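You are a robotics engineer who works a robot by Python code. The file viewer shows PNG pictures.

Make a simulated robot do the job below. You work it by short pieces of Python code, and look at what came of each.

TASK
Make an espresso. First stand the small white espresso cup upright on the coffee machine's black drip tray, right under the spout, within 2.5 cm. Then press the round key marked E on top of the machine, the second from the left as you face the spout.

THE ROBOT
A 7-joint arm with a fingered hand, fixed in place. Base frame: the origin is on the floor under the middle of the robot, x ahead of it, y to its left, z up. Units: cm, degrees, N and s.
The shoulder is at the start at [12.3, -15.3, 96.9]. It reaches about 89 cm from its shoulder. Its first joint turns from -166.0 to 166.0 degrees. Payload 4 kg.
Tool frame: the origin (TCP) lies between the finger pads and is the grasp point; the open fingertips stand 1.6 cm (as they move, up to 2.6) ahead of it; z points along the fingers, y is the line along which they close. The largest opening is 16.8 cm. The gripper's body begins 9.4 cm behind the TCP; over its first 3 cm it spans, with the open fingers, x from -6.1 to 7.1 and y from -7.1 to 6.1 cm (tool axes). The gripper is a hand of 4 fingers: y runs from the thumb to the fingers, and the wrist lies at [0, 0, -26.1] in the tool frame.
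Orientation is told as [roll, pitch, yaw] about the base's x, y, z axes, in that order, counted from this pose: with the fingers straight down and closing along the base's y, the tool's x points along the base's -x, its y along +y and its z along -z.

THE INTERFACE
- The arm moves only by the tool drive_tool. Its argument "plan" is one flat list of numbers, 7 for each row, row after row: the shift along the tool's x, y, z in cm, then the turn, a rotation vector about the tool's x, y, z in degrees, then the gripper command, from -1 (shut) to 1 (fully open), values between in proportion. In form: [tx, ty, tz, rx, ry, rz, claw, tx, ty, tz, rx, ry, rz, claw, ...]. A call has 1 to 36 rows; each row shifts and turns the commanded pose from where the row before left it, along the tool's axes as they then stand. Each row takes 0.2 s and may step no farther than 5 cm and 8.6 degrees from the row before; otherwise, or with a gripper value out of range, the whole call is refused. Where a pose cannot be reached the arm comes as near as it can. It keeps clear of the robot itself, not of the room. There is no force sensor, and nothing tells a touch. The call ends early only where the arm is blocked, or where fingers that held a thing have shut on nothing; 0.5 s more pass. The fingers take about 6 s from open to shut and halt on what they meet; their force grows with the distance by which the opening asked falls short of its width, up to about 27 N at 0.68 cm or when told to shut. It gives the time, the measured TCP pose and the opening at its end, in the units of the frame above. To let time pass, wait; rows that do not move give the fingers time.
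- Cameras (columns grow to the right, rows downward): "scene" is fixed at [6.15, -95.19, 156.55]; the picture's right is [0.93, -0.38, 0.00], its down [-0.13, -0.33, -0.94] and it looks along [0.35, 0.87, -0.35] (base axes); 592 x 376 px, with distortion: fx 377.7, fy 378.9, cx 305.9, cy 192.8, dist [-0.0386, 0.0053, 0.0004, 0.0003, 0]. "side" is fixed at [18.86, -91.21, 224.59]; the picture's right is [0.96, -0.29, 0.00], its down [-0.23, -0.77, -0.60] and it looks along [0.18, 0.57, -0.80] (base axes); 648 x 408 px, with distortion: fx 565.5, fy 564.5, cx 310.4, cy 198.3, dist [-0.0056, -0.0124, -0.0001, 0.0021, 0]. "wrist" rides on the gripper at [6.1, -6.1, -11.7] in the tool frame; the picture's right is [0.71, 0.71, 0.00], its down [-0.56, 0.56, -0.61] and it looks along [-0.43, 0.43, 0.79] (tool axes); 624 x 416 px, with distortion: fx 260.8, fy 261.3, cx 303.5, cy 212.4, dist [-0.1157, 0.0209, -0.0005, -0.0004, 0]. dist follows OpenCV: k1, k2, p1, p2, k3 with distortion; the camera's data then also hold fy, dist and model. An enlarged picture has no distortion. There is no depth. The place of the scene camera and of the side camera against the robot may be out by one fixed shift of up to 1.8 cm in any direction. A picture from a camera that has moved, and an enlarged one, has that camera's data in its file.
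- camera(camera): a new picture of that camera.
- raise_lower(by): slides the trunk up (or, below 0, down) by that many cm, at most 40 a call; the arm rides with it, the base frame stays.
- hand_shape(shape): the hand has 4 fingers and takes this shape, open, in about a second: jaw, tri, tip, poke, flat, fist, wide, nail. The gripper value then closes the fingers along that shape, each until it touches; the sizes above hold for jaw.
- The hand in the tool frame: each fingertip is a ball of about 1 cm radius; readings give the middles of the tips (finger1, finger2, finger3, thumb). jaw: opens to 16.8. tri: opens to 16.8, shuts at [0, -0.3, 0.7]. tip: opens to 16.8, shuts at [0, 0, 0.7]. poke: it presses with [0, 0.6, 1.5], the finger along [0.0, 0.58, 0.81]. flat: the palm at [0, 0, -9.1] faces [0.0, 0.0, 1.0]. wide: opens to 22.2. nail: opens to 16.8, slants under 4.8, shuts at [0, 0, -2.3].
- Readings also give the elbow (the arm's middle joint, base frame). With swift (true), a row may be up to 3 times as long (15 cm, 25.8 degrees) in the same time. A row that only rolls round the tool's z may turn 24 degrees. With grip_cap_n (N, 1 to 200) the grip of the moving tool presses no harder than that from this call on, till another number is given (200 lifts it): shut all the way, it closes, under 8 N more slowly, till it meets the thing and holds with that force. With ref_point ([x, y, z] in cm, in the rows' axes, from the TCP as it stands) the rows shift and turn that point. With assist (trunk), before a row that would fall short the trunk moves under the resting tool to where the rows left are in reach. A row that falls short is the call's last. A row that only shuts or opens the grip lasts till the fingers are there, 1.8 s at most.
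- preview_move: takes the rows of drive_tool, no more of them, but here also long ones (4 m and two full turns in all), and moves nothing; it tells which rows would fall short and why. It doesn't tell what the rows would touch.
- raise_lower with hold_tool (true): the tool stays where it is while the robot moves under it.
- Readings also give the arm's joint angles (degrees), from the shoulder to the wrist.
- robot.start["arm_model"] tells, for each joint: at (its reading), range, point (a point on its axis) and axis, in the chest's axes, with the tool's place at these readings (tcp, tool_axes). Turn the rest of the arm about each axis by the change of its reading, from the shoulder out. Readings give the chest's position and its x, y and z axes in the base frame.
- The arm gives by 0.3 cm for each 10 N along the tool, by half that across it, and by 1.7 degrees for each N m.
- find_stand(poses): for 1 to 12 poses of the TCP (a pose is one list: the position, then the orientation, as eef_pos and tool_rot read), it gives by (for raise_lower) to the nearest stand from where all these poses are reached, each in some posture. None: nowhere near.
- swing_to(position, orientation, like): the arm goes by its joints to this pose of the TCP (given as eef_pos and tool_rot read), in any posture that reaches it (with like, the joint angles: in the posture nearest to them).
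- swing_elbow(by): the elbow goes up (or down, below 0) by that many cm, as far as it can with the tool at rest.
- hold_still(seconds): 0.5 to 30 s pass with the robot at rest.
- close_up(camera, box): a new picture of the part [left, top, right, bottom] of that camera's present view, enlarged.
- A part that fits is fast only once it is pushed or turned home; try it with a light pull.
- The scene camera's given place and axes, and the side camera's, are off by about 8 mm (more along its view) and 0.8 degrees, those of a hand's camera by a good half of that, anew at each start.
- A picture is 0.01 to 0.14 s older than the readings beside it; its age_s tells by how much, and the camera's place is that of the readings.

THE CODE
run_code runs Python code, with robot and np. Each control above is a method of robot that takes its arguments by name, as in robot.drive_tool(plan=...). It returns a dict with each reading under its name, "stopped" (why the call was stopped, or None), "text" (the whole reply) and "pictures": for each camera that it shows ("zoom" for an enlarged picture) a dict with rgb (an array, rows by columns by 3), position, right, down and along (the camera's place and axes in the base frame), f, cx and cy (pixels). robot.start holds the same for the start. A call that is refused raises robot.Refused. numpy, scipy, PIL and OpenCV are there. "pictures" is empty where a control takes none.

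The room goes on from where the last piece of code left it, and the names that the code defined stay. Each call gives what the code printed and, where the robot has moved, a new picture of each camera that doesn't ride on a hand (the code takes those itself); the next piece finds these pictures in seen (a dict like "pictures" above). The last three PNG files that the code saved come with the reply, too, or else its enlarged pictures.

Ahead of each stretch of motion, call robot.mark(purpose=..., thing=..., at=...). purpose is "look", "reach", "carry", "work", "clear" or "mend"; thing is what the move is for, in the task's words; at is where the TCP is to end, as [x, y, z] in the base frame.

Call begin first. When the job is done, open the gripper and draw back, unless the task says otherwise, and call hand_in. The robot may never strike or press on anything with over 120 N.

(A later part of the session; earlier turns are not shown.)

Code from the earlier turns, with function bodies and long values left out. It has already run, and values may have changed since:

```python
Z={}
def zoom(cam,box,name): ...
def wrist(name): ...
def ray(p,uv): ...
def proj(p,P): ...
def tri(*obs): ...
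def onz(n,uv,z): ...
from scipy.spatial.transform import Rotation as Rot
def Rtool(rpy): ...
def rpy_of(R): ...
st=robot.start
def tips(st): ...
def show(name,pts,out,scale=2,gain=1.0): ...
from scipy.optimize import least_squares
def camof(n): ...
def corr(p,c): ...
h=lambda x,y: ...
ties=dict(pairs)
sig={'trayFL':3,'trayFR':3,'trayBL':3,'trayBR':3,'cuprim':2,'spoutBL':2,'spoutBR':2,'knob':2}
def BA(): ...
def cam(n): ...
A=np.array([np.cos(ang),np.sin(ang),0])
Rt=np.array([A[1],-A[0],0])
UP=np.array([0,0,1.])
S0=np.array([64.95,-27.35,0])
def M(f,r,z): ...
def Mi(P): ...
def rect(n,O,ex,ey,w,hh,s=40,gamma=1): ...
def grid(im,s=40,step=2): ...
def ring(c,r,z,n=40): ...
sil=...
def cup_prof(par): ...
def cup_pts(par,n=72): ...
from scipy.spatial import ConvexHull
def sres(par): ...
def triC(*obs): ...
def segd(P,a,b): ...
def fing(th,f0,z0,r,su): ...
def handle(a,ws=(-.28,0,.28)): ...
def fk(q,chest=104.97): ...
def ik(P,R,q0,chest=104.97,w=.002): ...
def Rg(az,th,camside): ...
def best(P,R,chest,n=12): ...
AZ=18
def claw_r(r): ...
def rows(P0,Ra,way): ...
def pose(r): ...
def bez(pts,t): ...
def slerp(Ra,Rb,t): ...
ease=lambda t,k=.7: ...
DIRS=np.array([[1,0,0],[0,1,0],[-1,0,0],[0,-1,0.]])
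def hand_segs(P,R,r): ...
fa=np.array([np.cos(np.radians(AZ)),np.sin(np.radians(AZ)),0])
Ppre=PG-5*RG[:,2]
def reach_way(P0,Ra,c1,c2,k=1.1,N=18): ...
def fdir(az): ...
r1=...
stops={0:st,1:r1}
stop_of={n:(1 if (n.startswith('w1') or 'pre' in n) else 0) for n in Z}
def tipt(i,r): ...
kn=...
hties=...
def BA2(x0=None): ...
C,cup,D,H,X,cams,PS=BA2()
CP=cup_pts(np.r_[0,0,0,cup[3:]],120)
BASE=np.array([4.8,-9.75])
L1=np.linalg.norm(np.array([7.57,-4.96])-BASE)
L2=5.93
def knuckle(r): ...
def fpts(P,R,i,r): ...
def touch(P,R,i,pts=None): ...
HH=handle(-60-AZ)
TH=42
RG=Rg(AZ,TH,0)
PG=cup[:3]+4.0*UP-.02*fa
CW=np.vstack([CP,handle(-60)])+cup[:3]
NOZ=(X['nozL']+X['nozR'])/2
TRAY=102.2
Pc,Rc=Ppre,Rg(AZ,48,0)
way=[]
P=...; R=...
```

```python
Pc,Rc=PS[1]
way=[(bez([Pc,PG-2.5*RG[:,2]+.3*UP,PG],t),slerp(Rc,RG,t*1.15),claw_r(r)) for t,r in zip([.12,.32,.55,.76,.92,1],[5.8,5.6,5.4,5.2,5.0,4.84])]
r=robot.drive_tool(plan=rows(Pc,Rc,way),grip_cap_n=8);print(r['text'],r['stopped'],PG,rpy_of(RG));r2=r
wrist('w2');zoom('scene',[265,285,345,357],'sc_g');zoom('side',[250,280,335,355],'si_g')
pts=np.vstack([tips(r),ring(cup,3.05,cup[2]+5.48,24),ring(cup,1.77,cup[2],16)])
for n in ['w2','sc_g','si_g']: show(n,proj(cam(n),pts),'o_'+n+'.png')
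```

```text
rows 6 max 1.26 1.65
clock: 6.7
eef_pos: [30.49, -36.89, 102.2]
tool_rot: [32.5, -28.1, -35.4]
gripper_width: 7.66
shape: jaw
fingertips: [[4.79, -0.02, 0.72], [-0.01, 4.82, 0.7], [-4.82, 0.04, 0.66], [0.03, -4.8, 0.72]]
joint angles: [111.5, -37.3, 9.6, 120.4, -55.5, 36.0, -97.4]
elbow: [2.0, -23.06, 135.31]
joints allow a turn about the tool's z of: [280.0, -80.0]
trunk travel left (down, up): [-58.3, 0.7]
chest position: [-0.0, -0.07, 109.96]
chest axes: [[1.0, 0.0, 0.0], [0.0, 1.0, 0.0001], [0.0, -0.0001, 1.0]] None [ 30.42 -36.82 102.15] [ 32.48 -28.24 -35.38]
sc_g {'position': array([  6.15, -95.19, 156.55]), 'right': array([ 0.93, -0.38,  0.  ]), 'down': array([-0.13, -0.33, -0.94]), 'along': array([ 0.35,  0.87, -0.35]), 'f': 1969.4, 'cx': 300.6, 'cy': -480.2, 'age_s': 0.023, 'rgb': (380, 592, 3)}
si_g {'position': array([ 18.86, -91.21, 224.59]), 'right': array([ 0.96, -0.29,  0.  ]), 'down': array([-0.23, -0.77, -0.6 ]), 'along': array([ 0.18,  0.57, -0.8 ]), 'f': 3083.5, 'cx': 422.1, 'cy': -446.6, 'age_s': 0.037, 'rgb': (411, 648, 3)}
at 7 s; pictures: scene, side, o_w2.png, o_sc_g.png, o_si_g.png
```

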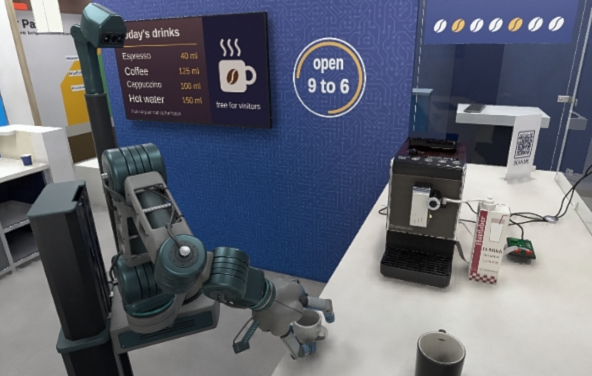

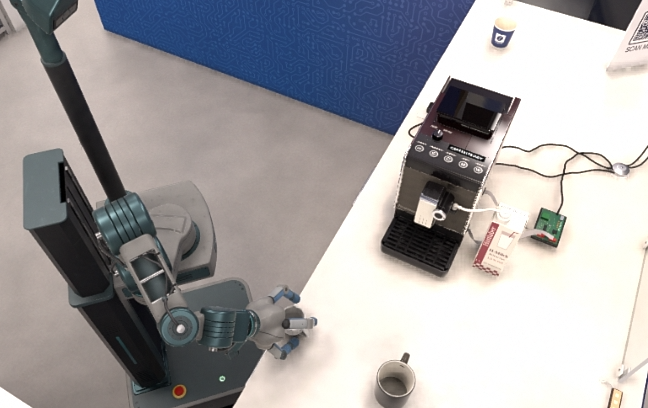

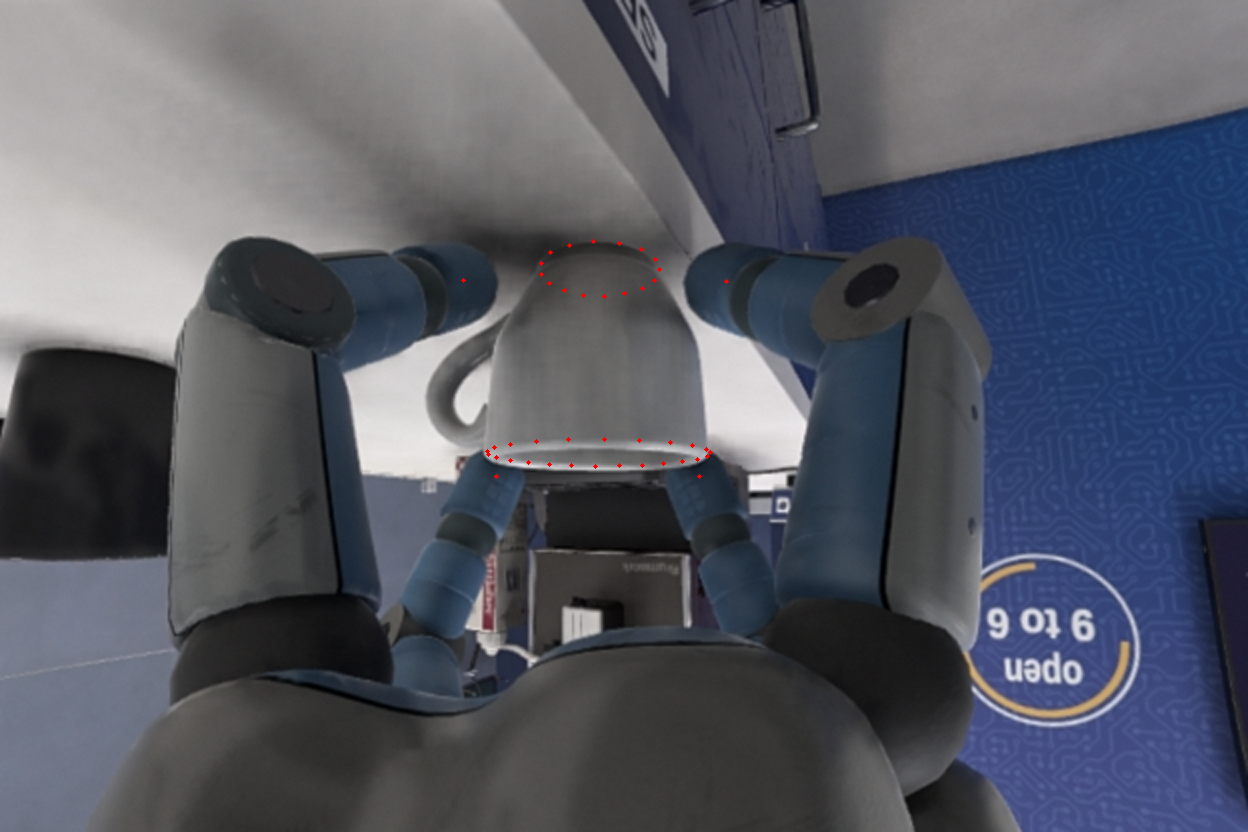

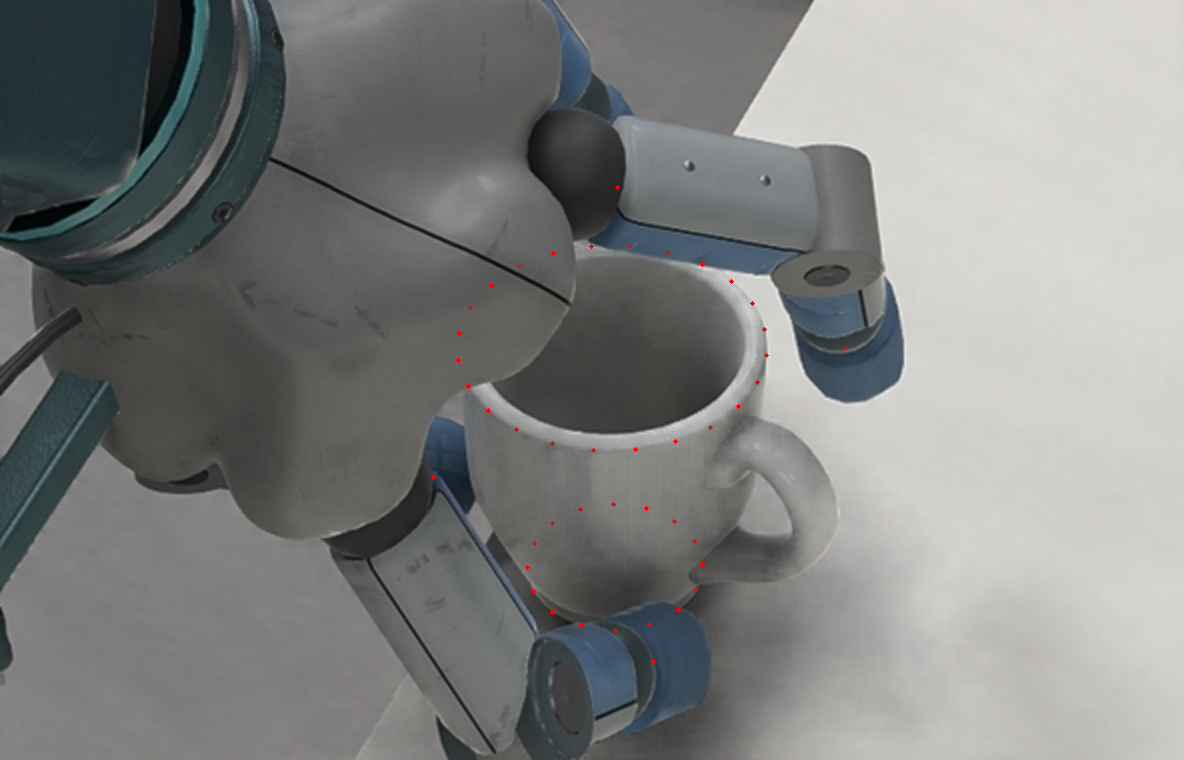

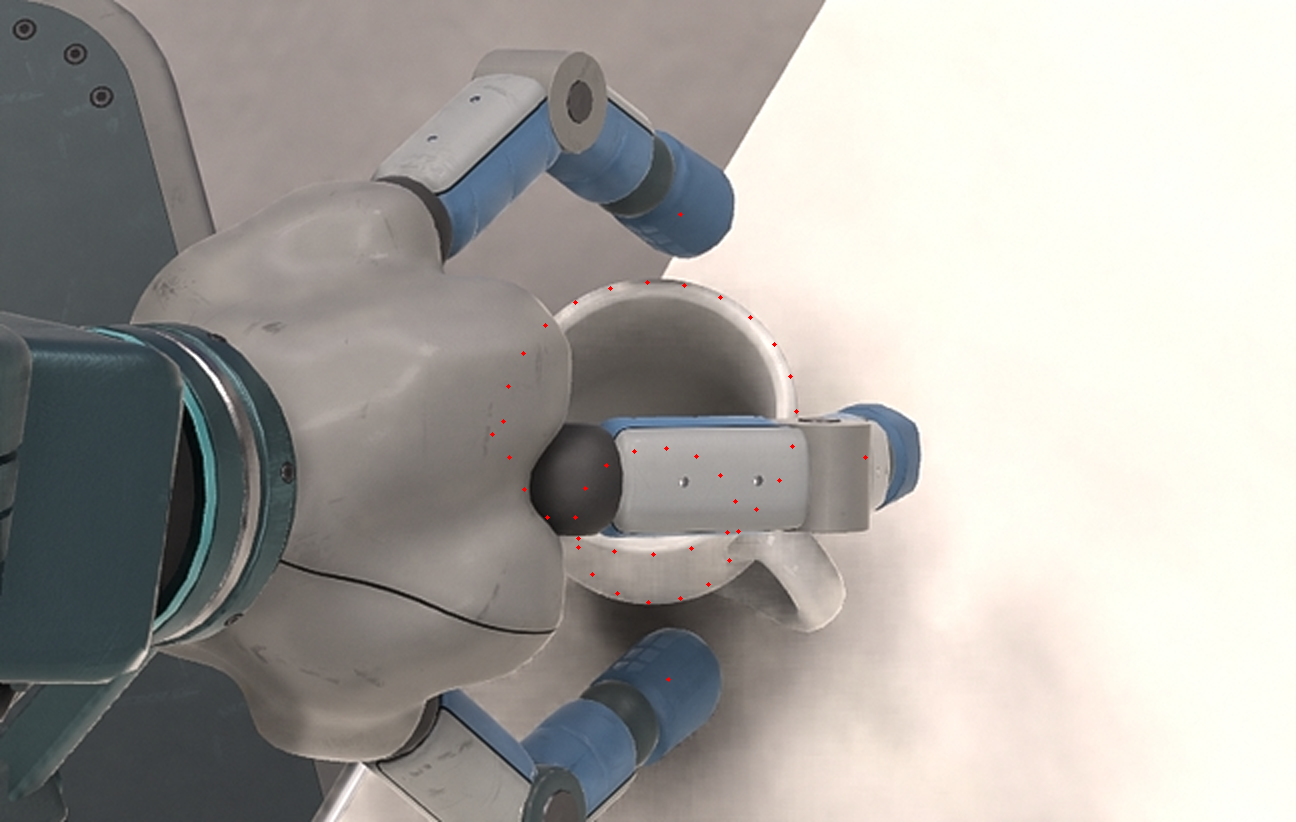

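```python
r=robot.drive_tool(plan=[0,0,0,0,0,0,-1],grip_cap_n=8);print(r['text'],r['stopped']);r3=r
wrist('w3');zoom('scene',[265,285,345,357],'sc_g');zoom('side',[250,280,335,355],'si_g')
pts=np.vstack([tips(r),ring(cup,3.05,cup[2]+5.48,24),ring(cup,1.77,cup[2],16)])
for n in ['w3','sc_g','si_g']: show(n,proj(cam(n),pts),'o_'+n+'.png')
```

```text
clock: 8.2
eef_pos: [30.46, -36.92, 102.18]
tool_rot: [32.5, -28.1, -35.5]
gripper_width: 6.01
shape: jaw
fingertips: [[3.97, 0.02, 0.72], [-0.06, 3.56, 0.67], [-3.5, -0.05, 0.46], [0.06, -3.95, 0.63]]
joint angles: [111.5, -37.3, 9.6, 120.4, -55.5, 36.0, -97.4]
elbow: [2.0, -23.06, 135.31]
joints allow a turn about the tool's z of: [280.0, -80.0]
trunk travel left (down, up): [-58.3, 0.7]
chest position: [-0.0, -0.07, 109.96]
chest axes: [[1.0, 0.0, 0.0], [0.0, 1.0, 0.0002], [0.0, -0.0002, 1.0]] None
sc_g {'position': array([  6.15, -95.19, 156.55]), 'right': array([ 0.93, -0.38,  0.  ]), 'down': array([-0.13, -0.33, -0.94]), 'along': array([ 0.35,  0.87, -0.35]), 'f': 1969.4, 'cx': 300.6, 'cy': -480.2, 'age_s': 0.05, 'rgb': (380, 592, 3)}
si_g {'position': array([ 18.86, -91.21, 224.59]), 'right': array([ 0.96, -0.29,  0.  ]), 'down': array([-0.23, -0.77, -0.6 ]), 'along': array([ 0.18,  0.57, -0.8 ]), 'f': 3083.5, 'cx': 422.1, 'cy': -446.6, 'age_s': 0.031, 'rgb': (411, 648, 3)}
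at 8 s; pictures: scene, side, o_w3.png, o_sc_g.png, o_si_g.png
```

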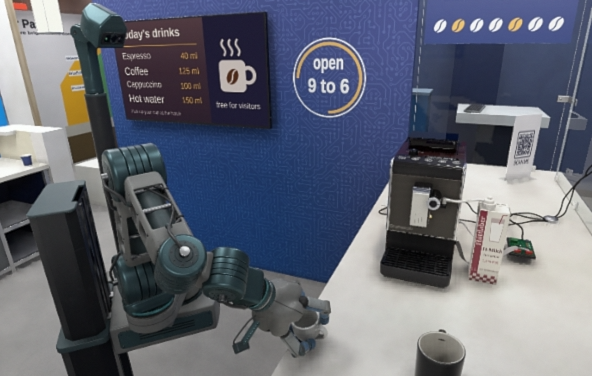

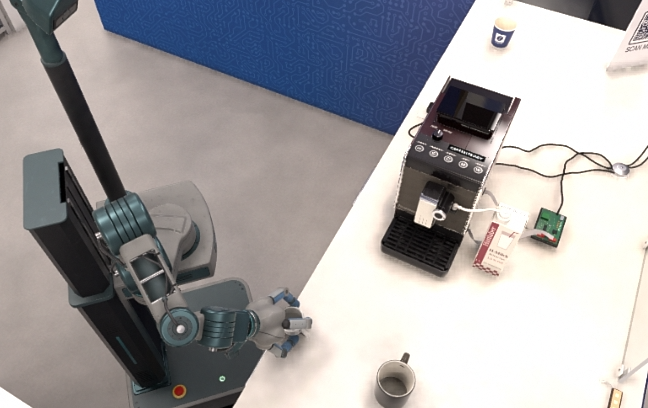

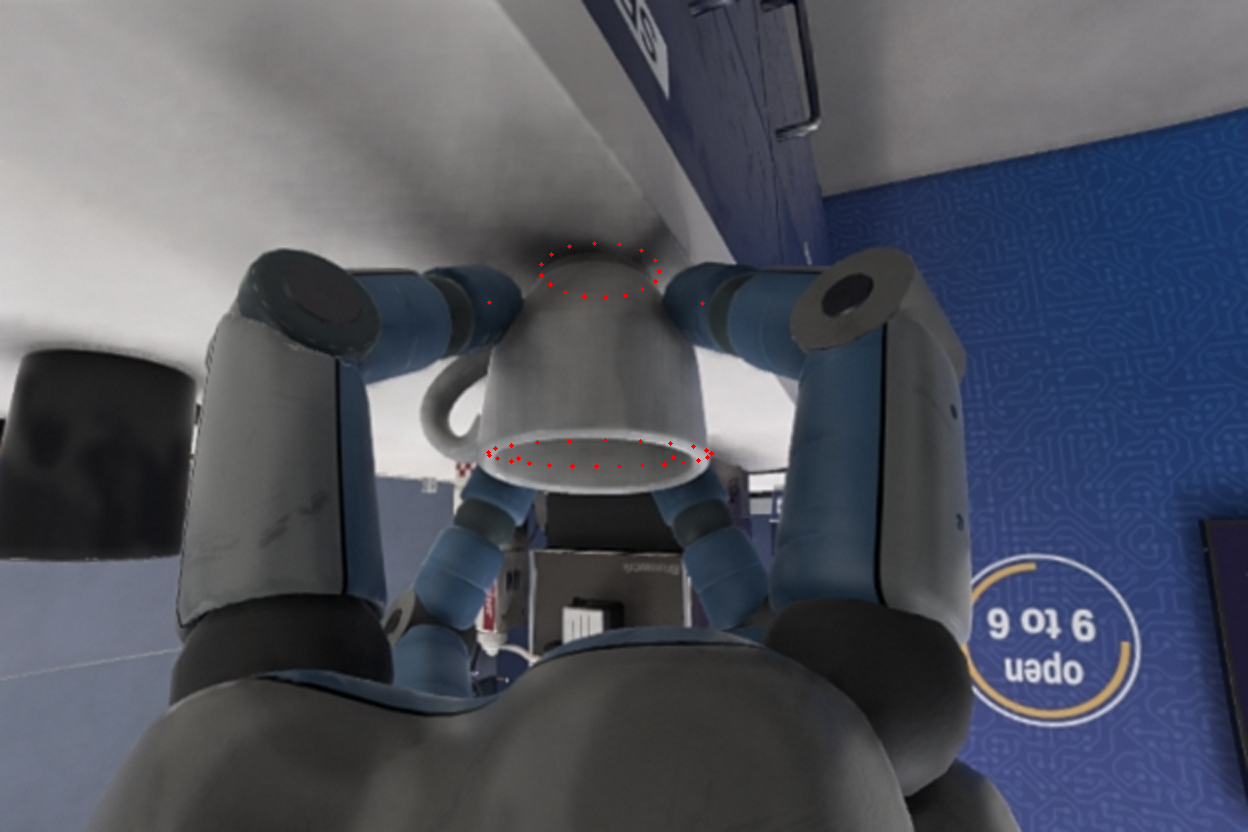

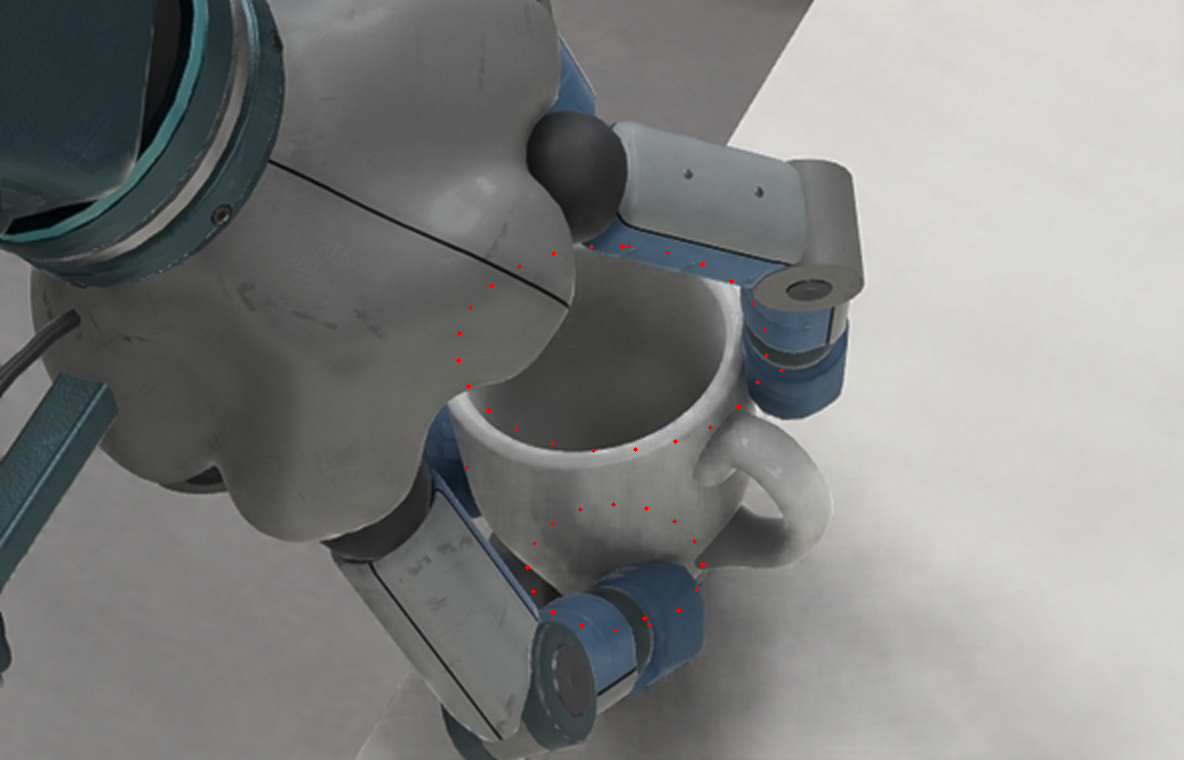

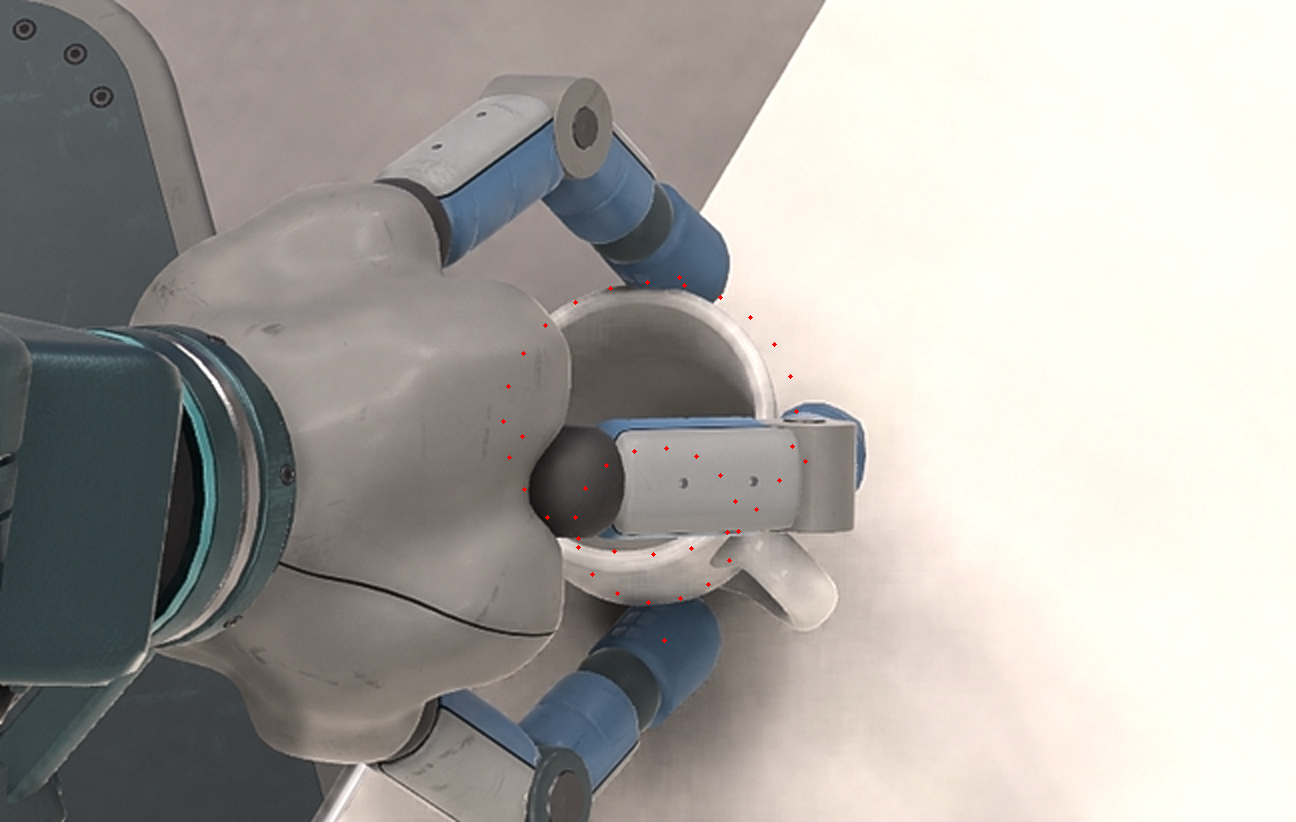

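```python
zoom('wrist',[195,110,405,260],'w3cup');show('w3cup',[],'o_w3cup.png',gain=1.5)
zoom('wrist',[150,230,450,416],'w3palm');show('w3palm',[],'o_w3palm.png',gain=1.5)
```

```text
w3cup {'position': array([ 16.92, -41.37, 105.18]), 'right': array([-0.31,  0.95,  0.  ]), 'down': array([0.17, 0.05, 0.98]), 'along': array([ 0.94,  0.3 , -0.18]), 'f': 697.3, 'cx': 321.8, 'cy': 283.5, 'age_s': 0.053, 'rgb': (414, 624, 3)}
w3palm {'position': array([ 16.92, -41.37, 105.18]), 'right': array([-0.31,  0.95,  0.  ]), 'down': array([0.17, 0.05, 0.98]), 'along': array([ 0.94,  0.3 , -0.18]), 'f': 483.8, 'cx': 319.3, 'cy': -21.2, 'age_s': 0.053, 'rgb': (414, 624, 3)}
at 8 s; pictures: o_w3cup.png, w3palm.png, o_w3palm.png
```

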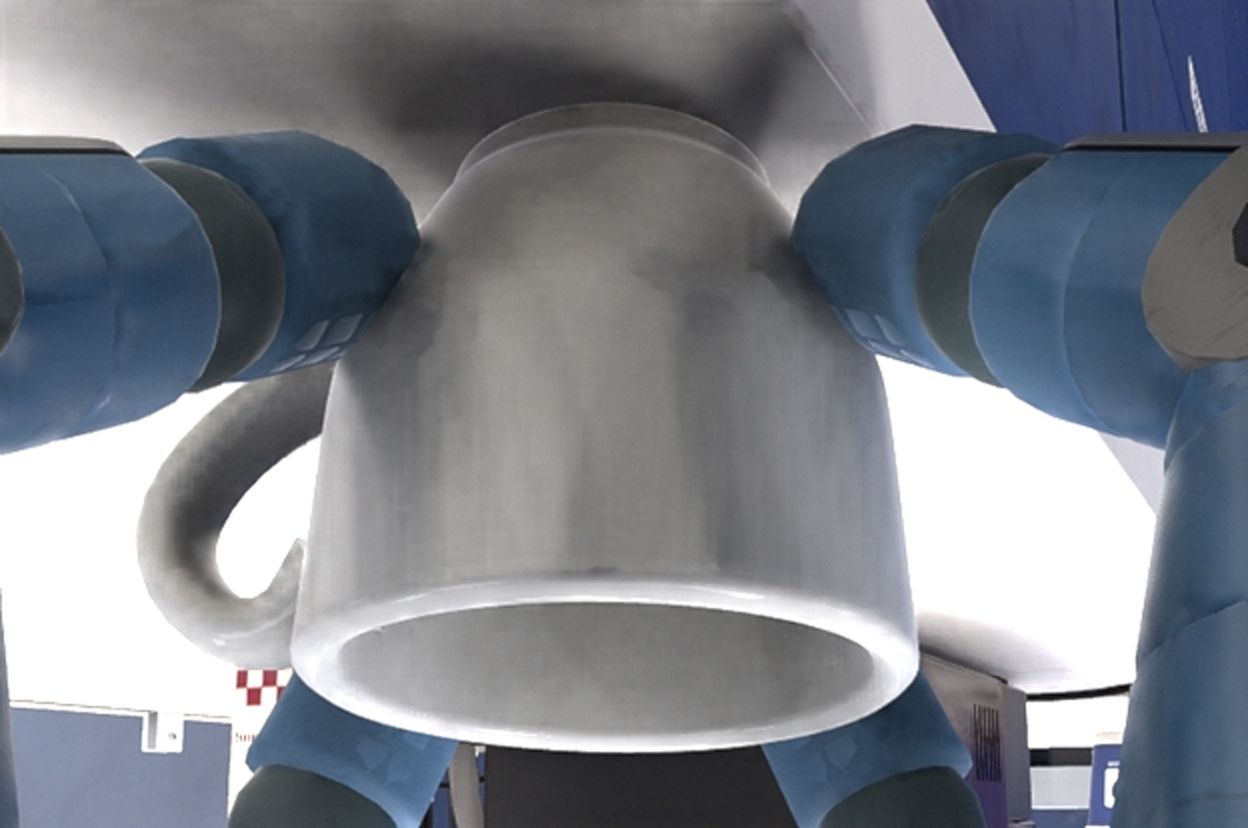

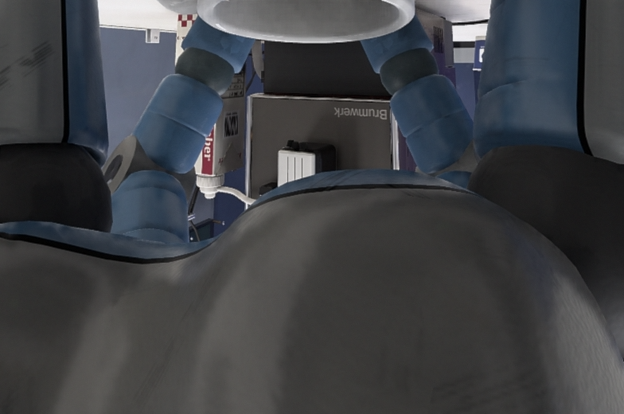

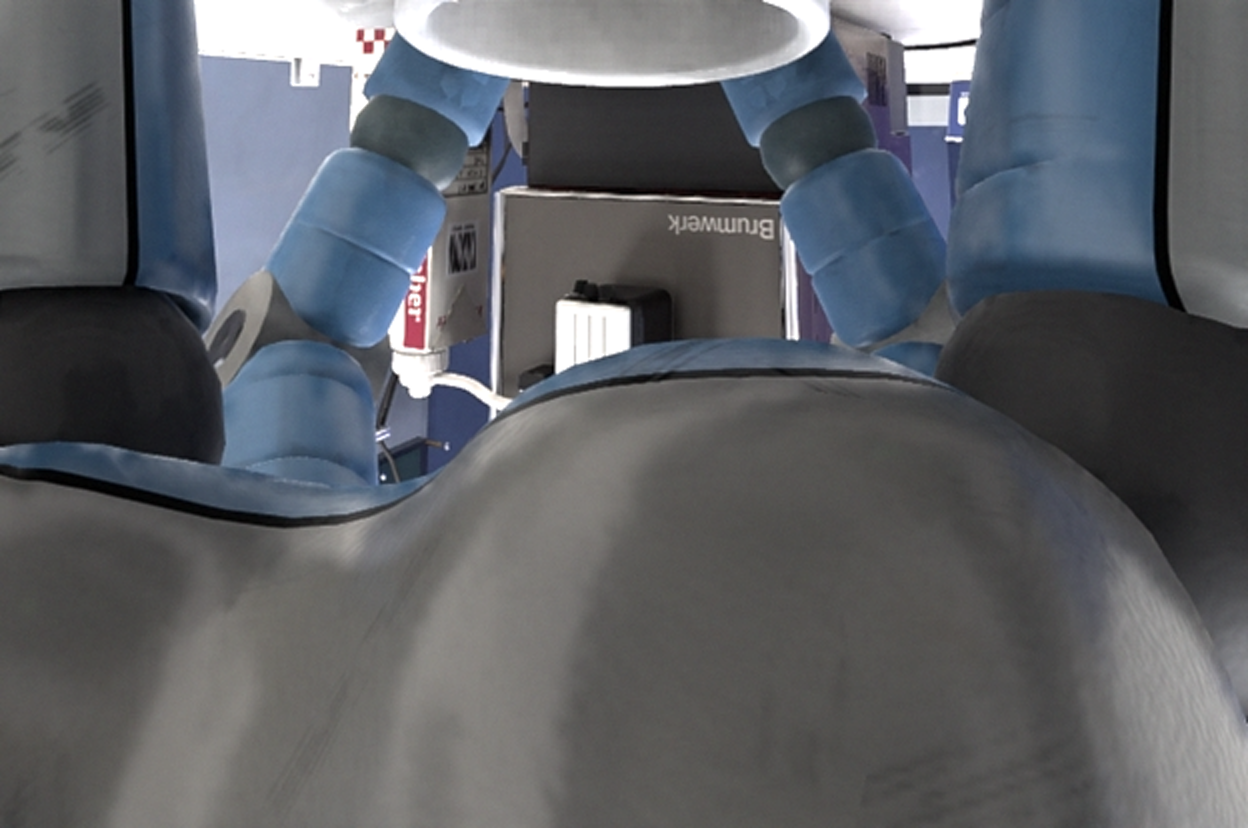

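```python
CPs=cup_pts(np.r_[0,0,0,cup[3:]],72)
def fitcup(sils,c0):
    def f(x):
        Pw=CPs@Rot.from_rotvec([x[3],x[4],0],degrees=True).as_matrix().T+x[:3];out=[]
        for n,pts in sils.items():
            p=cam(n);eq=ConvexHull(proj(p,Pw)).equations;q=np.array([h(*a) for a in pts])
            out+=list((q@eq[:,:2].T+eq[:,2]).max(1)/p['f']*((x[:3]-p['position'])@p['along']))
        return np.array(out)
    s=least_squares(f,c0);print('res',s.fun);return s.x
cx=fitcup({'w3cup':[(605,102),(520,117),(465,160),(700,118),(762,165),(330,385),(312,500),(294,640),(885,375),(902,510),(919,650),(303,683),(380,725),(460,743),(610,753),(760,742),(860,716),(908,686)]},np.r_[cup[:3],3,-10])
Rcup=Rot.from_rotvec([cx[3],cx[4],0],degrees=True).as_matrix();print(cx,Rcup[:,2],'lowest',(CPs@Rcup.T+cx[:3])[:,2].min())
P3,R3=pose(r3);cup_t=R3.T@(cx[:3]-P3);Rcup_t=R3.T@Rcup;print(cup_t,Rcup_t[:,2],np.degrees(np.arccos(-Rcup_t[2,2])))
PALM=np.vstack([ring([0,0],a,b,48) for a,b in [(4.9,-9.1),(5.6,-9.9),(5.6,-11.5),(5,-13.5)]])
for n in ['sc_g','si_g']: show(n,proj(cam(n),np.vstack([PALM@R3.T+P3]+[fpts(P3,R3,i,3.55) for i in (1,2)])),'o_'+n+'.png',gain=1.3)
P_,R_=PS[0];show('sc_hand',proj(cam('sc_hand'),PALM@R_.T+P_),'o_sc_hand.png',gain=1.3)
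```

```text
res [-0.01  0.   -0.01  0.    0.02  0.01 -0.04 -0.    0.06 -0.06 -0.01  0.02
  0.01  0.02  0.   -0.   -0.02 -0.  ]
[ 30.87 -36.8   98.51   3.11  -9.61] [-0.17 -0.05  0.98] lowest 98.20621957614324
[ 1.49 -1.52  3.01] [-0.37  0.37 -0.85] 31.826770010365255
at 8 s; pictures: o_sc_g.png, o_si_g.png, o_sc_hand.png
```

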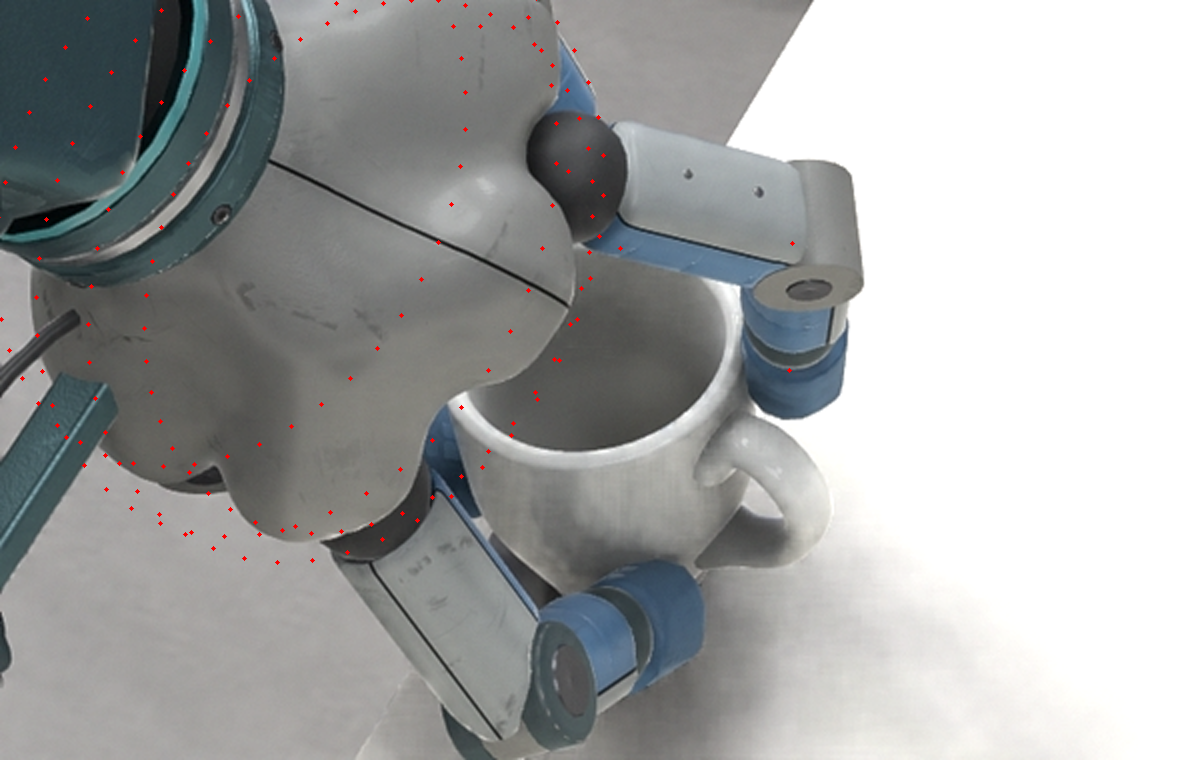

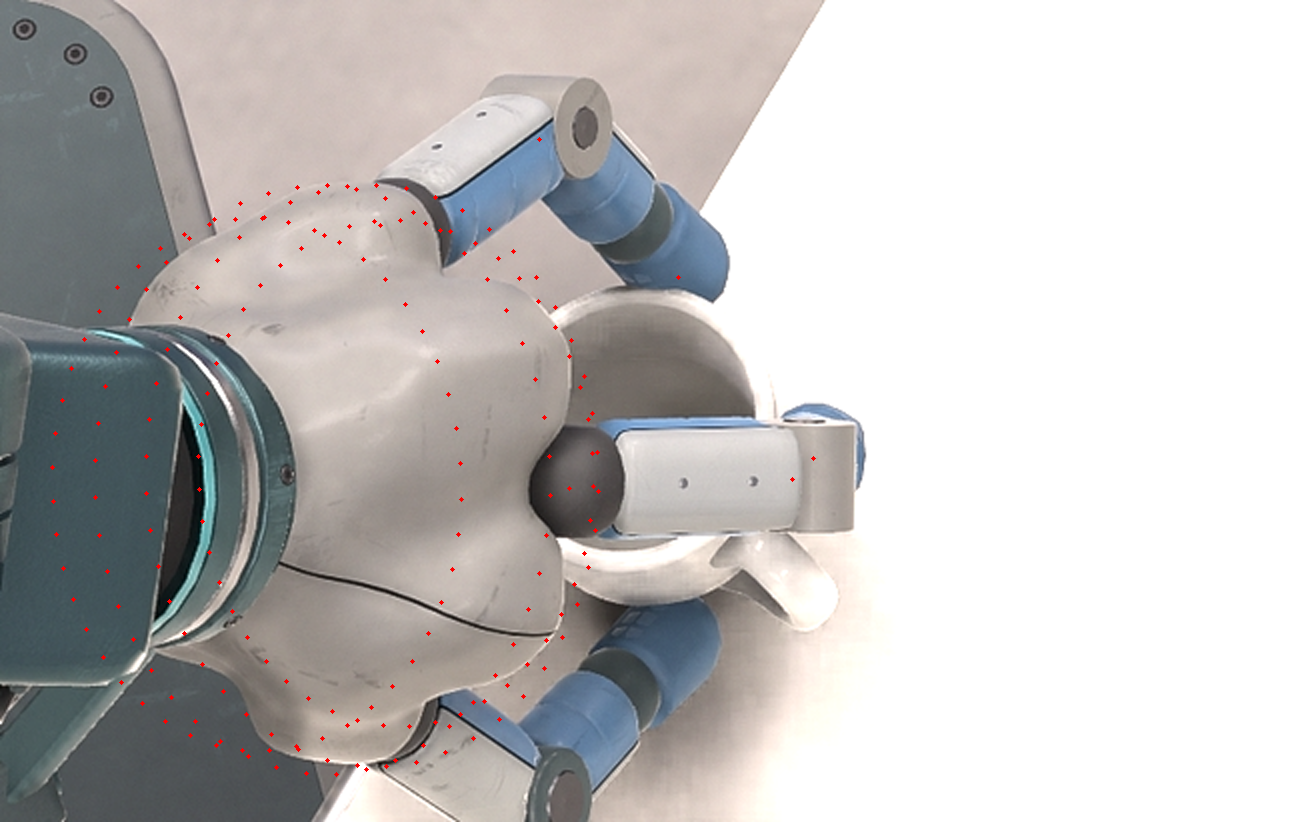

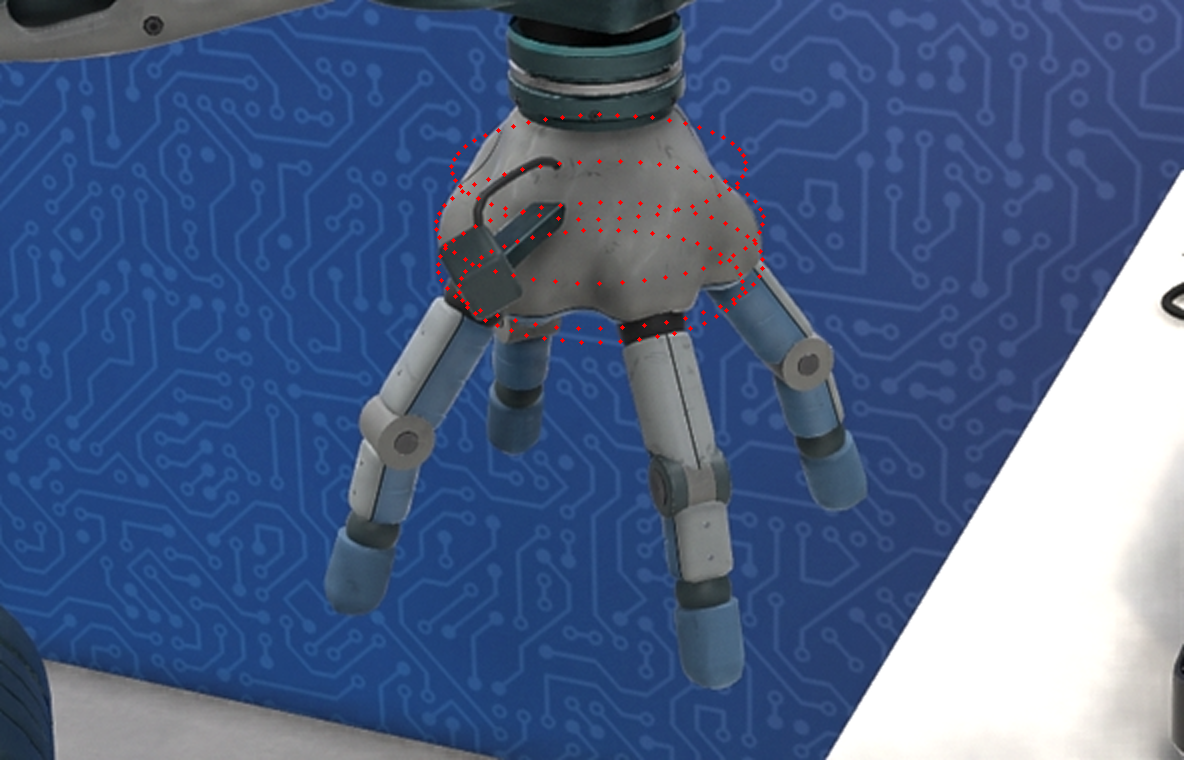

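```python
def boxd(Q,lo_,hi_):
    d=np.maximum(np.array(lo_)-Q,Q-np.array(hi_));return np.linalg.norm(np.maximum(d,0),axis=1)+np.minimum(d.max(1),0)
def machd(Pw):
    Q=np.c_[(Pw-S0)@A,(Pw-S0)@Rt,Pw[:,2]]
    d=np.c_[np.hypot(Q[:,1]-3.11,Q[:,2]-120.44)-1.7,-1.35-Q[:,0]]
    return {'spout':boxd(Q,[-.62,-2.05,113.6],[5,2.35,123.5]),'dial':np.linalg.norm(np.maximum(d,0),axis=1)+np.minimum(d.max(1),0),
     'face':boxd(Q,[4.5,-8.6,108.8],[45,9.6,128.5]),'tray':boxd(Q,[-3,-8.4,98],[8,9.5,TRAY])}
def clear(P,R,rs):
    F=np.vstack([np.linspace(a,b,10) for i in range(4) for p in [fpts(P,R,i,rs[i])] for a,b in zip(p,p[1:])])
    a=machd(PALM@R.T+P);b=machd(F)
    return {k:(round(float(a[k].min()),1),round(float(b[k].min()-(1.0 if k=='tray' else 1.25)),1)) for k in a}
def place_pose(az,th,short=.4,lat=0):
    R=Rg(az,th,0);low=((CPs@Rcup_t.T+cup_t)@R.T)[:,2].min()
    P=NOZ-short*A+lat*Rt-R@cup_t;P[2]=TRAY-low;return P,R
for az in (34,38):
  for th in (35,38,40):
    for lat in (0,-.4):
        P,R=place_pose(az,th,.4,lat);print(az,th,lat,P,clear(P,R,[3.95,3.5,3.5,3.95]),clear(P,R,[5]*4))
print('mug',onz(corr(st['pictures']['side'],C['side']),(395,378),107.5))
```

```text
34 35 0 [ 65.32 -27.34 105.99] {'spout': (0.0, 0.4), 'dial': (1.3, 2.1), 'face': (5.2, 0.4), 'tray': (10.0, 0.6)} {'spout': (0.0, 0.5), 'dial': (1.3, 2.1), 'face': (5.2, -0.6), 'tray': (10.0, 0.2)}
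34 35 -0.4 [ 65.03 -27.06 105.99] {'spout': (0.0, 0.2), 'dial': (1.5, 2.1), 'face': (5.2, 0.4), 'tray': (10.0, 0.6)} {'spout': (0.0, 0.4), 'dial': (1.5, 2.1), 'face': (5.2, -0.6), 'tray': (10.0, 0.2)}
34 38 0 [ 65.16 -27.44 106.08] {'spout': (0.8, 0.6), 'dial': (2.0, 2.6), 'face': (5.9, 0.7), 'tray': (9.9, 0.6)} {'spout': (0.8, 0.8), 'dial': (2.0, 2.6), 'face': (5.9, -0.3), 'tray': (9.9, 0.1)}
34 38 -0.4 [ 64.87 -27.16 106.08] {'spout': (0.8, 0.3), 'dial': (2.2, 2.6), 'face': (5.9, 0.7), 'tray': (9.9, 0.6)} {'spout': (0.8, 0.6), 'dial': (2.2, 2.6), 'face': (5.9, -0.3), 'tray': (9.9, 0.1)}
34 40 0 [ 65.05 -27.52 106.13] {'spout': (1.3, 0.7), 'dial': (2.4, 2.9), 'face': (6.4, 0.8), 'tray': (9.8, 0.6)} {'spout': (1.3, 0.9), 'dial': (2.4, 2.9), 'face': (6.4, -0.2), 'tray': (9.8, 0.1)}
34 40 -0.4 [ 64.77 -27.24 106.13] {'spout': (1.3, 0.5), 'dial': (2.6, 3.0), 'face': (6.4, 0.8), 'tray': (9.8, 0.6)} {'spout': (1.3, 0.8), 'dial': (2.6, 2.9), 'face': (6.4, -0.2), 'tray': (9.8, 0.1)}
38 35 0 [ 65.32 -27.34 105.99] {'spout': (0.1, 0.4), 'dial': (1.1, 2.0), 'face': (5.3, 0.6), 'tray': (10.1, 0.6)} {'spout': (0.1, 0.5), 'dial': (1.1, 2.0), 'face': (5.3, -0.4), 'tray': (10.1, 0.2)}
38 35 -0.4 [ 65.03 -27.06 105.99] {'spout': (0.1, 0.2), 'dial': (1.3, 2.0), 'face': (5.3, 0.6), 'tray': (10.1, 0.6)} {'spout': (0.1, 0.4), 'dial': (1.3, 2.0), 'face': (5.3, -0.4), 'tray': (10.1, 0.2)}
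38 38 0 [ 65.16 -27.45 106.08] {'spout': (0.9, 0.6), 'dial': (1.8, 2.5), 'face': (6.0, 0.9), 'tray': (10.1, 0.6)} {'spout': (0.9, 0.8), 'dial': (1.8, 2.5), 'face': (6.0, -0.1), 'tray': (10.1, 0.1)}
38 38 -0.4 [ 64.88 -27.17 106.08] {'spout': (0.9, 0.3), 'dial': (2.0, 2.5), 'face': (6.0, 0.9), 'tray': (10.1, 0.6)} {'spout': (0.9, 0.6), 'dial': (2.0, 2.5), 'face': (6.0, -0.1), 'tray': (10.1, 0.1)}
38 40 0 [ 65.06 -27.53 106.13] {'spout': (1.4, 0.7), 'dial': (2.3, 2.8), 'face': (6.5, 1.0), 'tray': (10.0, 0.6)} {'spout': (1.4, 0.9), 'dial': (2.3, 2.7), 'face': (6.5, -0.0), 'tray': (10.0, 0.1)}
38 40 -0.4 [ 64.78 -27.25 106.13] {'spout': (1.4, 0.4), 'dial': (2.4, 2.8), 'face': (6.5, 1.0), 'tray': (10.0, 0.6)} {'spout': (1.4, 0.7), 'dial': (2.4, 2.7), 'face': (6.5, -0.0), 'tray': (10.0, 0.1)}
mug [ 46.47 -57.59 107.5 ]
at 8 s; pictures: none, as the robot has not moved
```

```python
PP,RP=place_pose(37,39,.7,0)
Pq=PP-5.5*fdir(40)+1.6*UP;Rq=Rg(35,39,0)
Pc,Rc=(P3+pose(r2)[0]+PG)/3,RG
N=20;way=[]
for i in range(1,N+1):
    t=ease(i/N,.85);way.append((bez([Pc,Pc+[1,-.5,7],Pq-12*fdir(35)+1*UP,Pq],t),slerp(Rc,Rq,(t-.1)/.9),-1))
print([w[0].round(1).tolist() for w in way]);print(clear(Pq,Rq,[4]*4))
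plan=rows(Pc,Rc,way);pv=robot.preview_move(plan=rows(Pc,Rc,way+[(PP,RP,-1),(PP-6*RP[:,2],RP,-1)]))['text'];print(pv)
if pv.startswith('every'):
    robot.mark(purpose='carry',thing='small white espresso cup',at=[float(v) for v in PP])
    r=robot.drive_tool(plan=plan);print(r['text'],r['stopped'],Pq,rpy_of(Rq));r4=r
    zoom('wrist',[195,110,405,260],'w4cup');zoom('scene',[345,180,470,300],'sc_q');zoom('side',[350,175,470,290],'si_q');wrist('w4')
    for n in ['w4cup','sc_q','si_q']: show(n,proj(cam(n),tips(r)),'o_'+n+'.png',gain=1.4)
```

```text
[[30.5, -36.9, 102.5], [30.7, -36.9, 103.0], [31.0, -37.0, 103.6], [31.5, -37.1, 104.4], [32.4, -37.1, 105.1], [33.7, -37.2, 105.9], [35.3, -37.2, 106.6], [37.4, -37.1, 107.1], [39.7, -37.0, 107.6], [42.3, -36.8, 107.9], [45.0, -36.5, 108.1], [47.7, -36.1, 108.3], [50.3, -35.5, 108.3], [52.8, -34.9, 108.2], [55.0, -34.1, 108.1], [56.8, -33.4, 108.0], [58.4, -32.6, 107.9], [59.5, -32.0, 107.8], [60.3, -31.5, 107.7], [60.7, -31.2, 107.7]]
{'spout': (6.9, 2.5), 'dial': (6.7, 5.2), 'face': (12.0, 5.9), 'tray': (14.5, 4.1)}
rows 20 max 2.76 1.36
rows 22 max 6.0 2.0
would fall short: row 22 (row 22: joint 5 at its end (1 is at the shoulder); short by 0.3 cm and 0.0 degrees; no clear posture reaches the last pose from here; it does with the tool turned by [-13.0, 4.0, -7.0] degrees about the base axes; with assist the robot looks for a place from which the rows are in reach)
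fingertips at the last pose, as now bent (base frame): [[58.7, -28.9, 108.5], [62.2, -26.6, 111.8], [65.1, -30.7, 111.9], [62.1, -33.4, 108.5]]
at 8 s; pictures: scene, side
```

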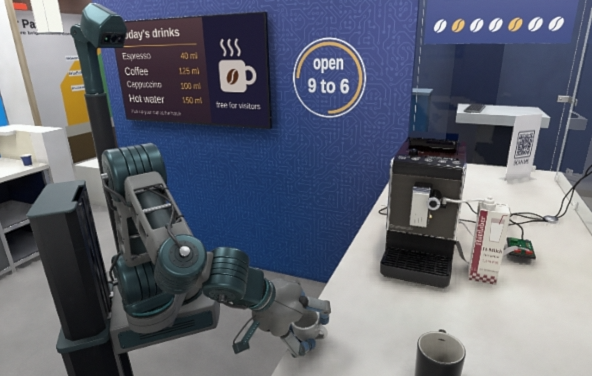

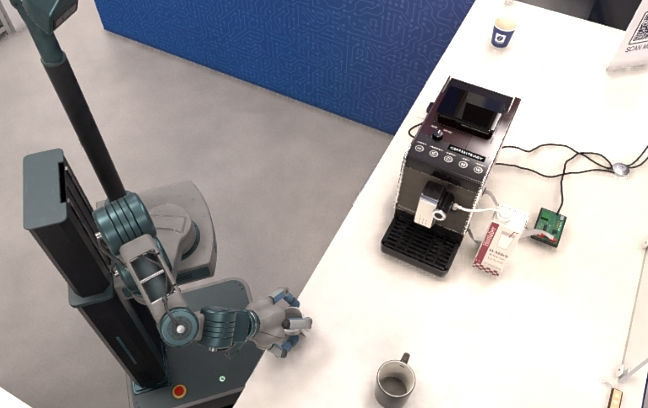

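```python
PP,RP=place_pose(36,39,.7,0)
Pq=PP-5.5*fdir(40)+1.6*UP;Rq=Rg(33,39,0)
way=[]
for i in range(1,N+1):
    t=ease(i/N,.85);way.append((bez([Pc,Pc+[1,-.5,7],Pq-12*fdir(35)+1*UP,Pq],t),slerp(Rc,Rq,(t-.1)/.9),-1))
plan=rows(Pc,Rc,way);pv=robot.preview_move(plan=rows(Pc,Rc,way+[(PP,RP,-1),(PP-3*RP[:,2],RP,-1),(PP-7*RP[:,2],Rg(30,39,0),-1)]))['text'];print(pv)
if pv.startswith('every'):
    robot.mark(purpose='carry',thing='small white espresso cup',at=[float(v) for v in PP])
    r=robot.drive_tool(plan=plan);print(r['text'],r['stopped'],Pq,rpy_of(Rq));r4=r
    zoom('wrist',[195,110,405,260],'w4cup');zoom('scene',[345,180,470,300],'sc_q');zoom('side',[350,175,470,290],'si_q');wrist('w4')
    for n in ['w4cup','sc_q','si_q']: show(n,proj(cam(n),tips(r)),'o_'+n+'.png',gain=1.4)
```

```text
rows 20 max 2.76 1.21
rows 23 max 5.73 6.0
every row is in reach
fingertips at the last pose, as now bent (base frame): [[58.3, -28.9, 109.2], [62.1, -27.0, 112.6], [64.5, -31.5, 112.6], [61.2, -33.7, 109.2]]
clock: 12.7
eef_pos: [60.76, -31.29, 107.69]
tool_rot: [29.7, -26.2, -19.4]
gripper_width: 6.01
shape: jaw
fingertips: [[3.97, 0.02, 0.72], [-0.06, 3.56, 0.67], [-3.55, 0.04, 0.59], [0.06, -3.95, 0.63]]
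joint angles: [70.1, -26.3, 34.6, 67.1, -63.9, 47.2, -61.6]
elbow: [24.69, -28.2, 129.65]
joints allow a turn about the tool's z of: [240.0, -140.0]
trunk travel left (down, up): [-58.3, 0.7]
chest position: [0.08, 0.13, 109.83]
chest axes: [[1.0, 0.0, -0.0003], [0.0, 1.0, 0.0001], [0.0003, -0.0001, 1.0]] None [ 60.69 -31.24 107.7 ] [ 29.8  -26.42 -19.15]
w4cup {'position': array([ 48.96, -38.88, 111.25]), 'right': array([-0.54,  0.84,  0.  ]), 'down': array([0.19, 0.12, 0.97]), 'along': array([ 0.82,  0.53, -0.23]), 'f': 697.3, 'cx': 321.8, 'cy': 283.5, 'age_s': 0.035, 'rgb': (414, 624, 3)}
sc_q {'position': array([  6.15, -95.19, 156.55]), 'right': array([ 0.93, -0.38,  0.  ]), 'down': array([-0.13, -0.33, -0.94]), 'along': array([ 0.35,  0.87, -0.35]), 'f': 1187.5, 'cx': -26.1, 'cy': 40.4, 'age_s': 0.032, 'rgb': (380, 592, 3)}
si_q {'position': array([ 18.86, -91.21, 224.59]), 'right': array([ 0.96, -0.29,  0.  ]), 'down': array([-0.23, -0.77, -0.6 ]), 'along': array([ 0.18,  0.57, -0.8 ]), 'f': 2016.5, 'cx': -30.9, 'cy': 83.0, 'age_s': 0.046, 'rgb': (411, 648, 3)}
at 13 s; pictures: scene, side, o_w4cup.png, o_sc_q.png, o_si_q.png
```

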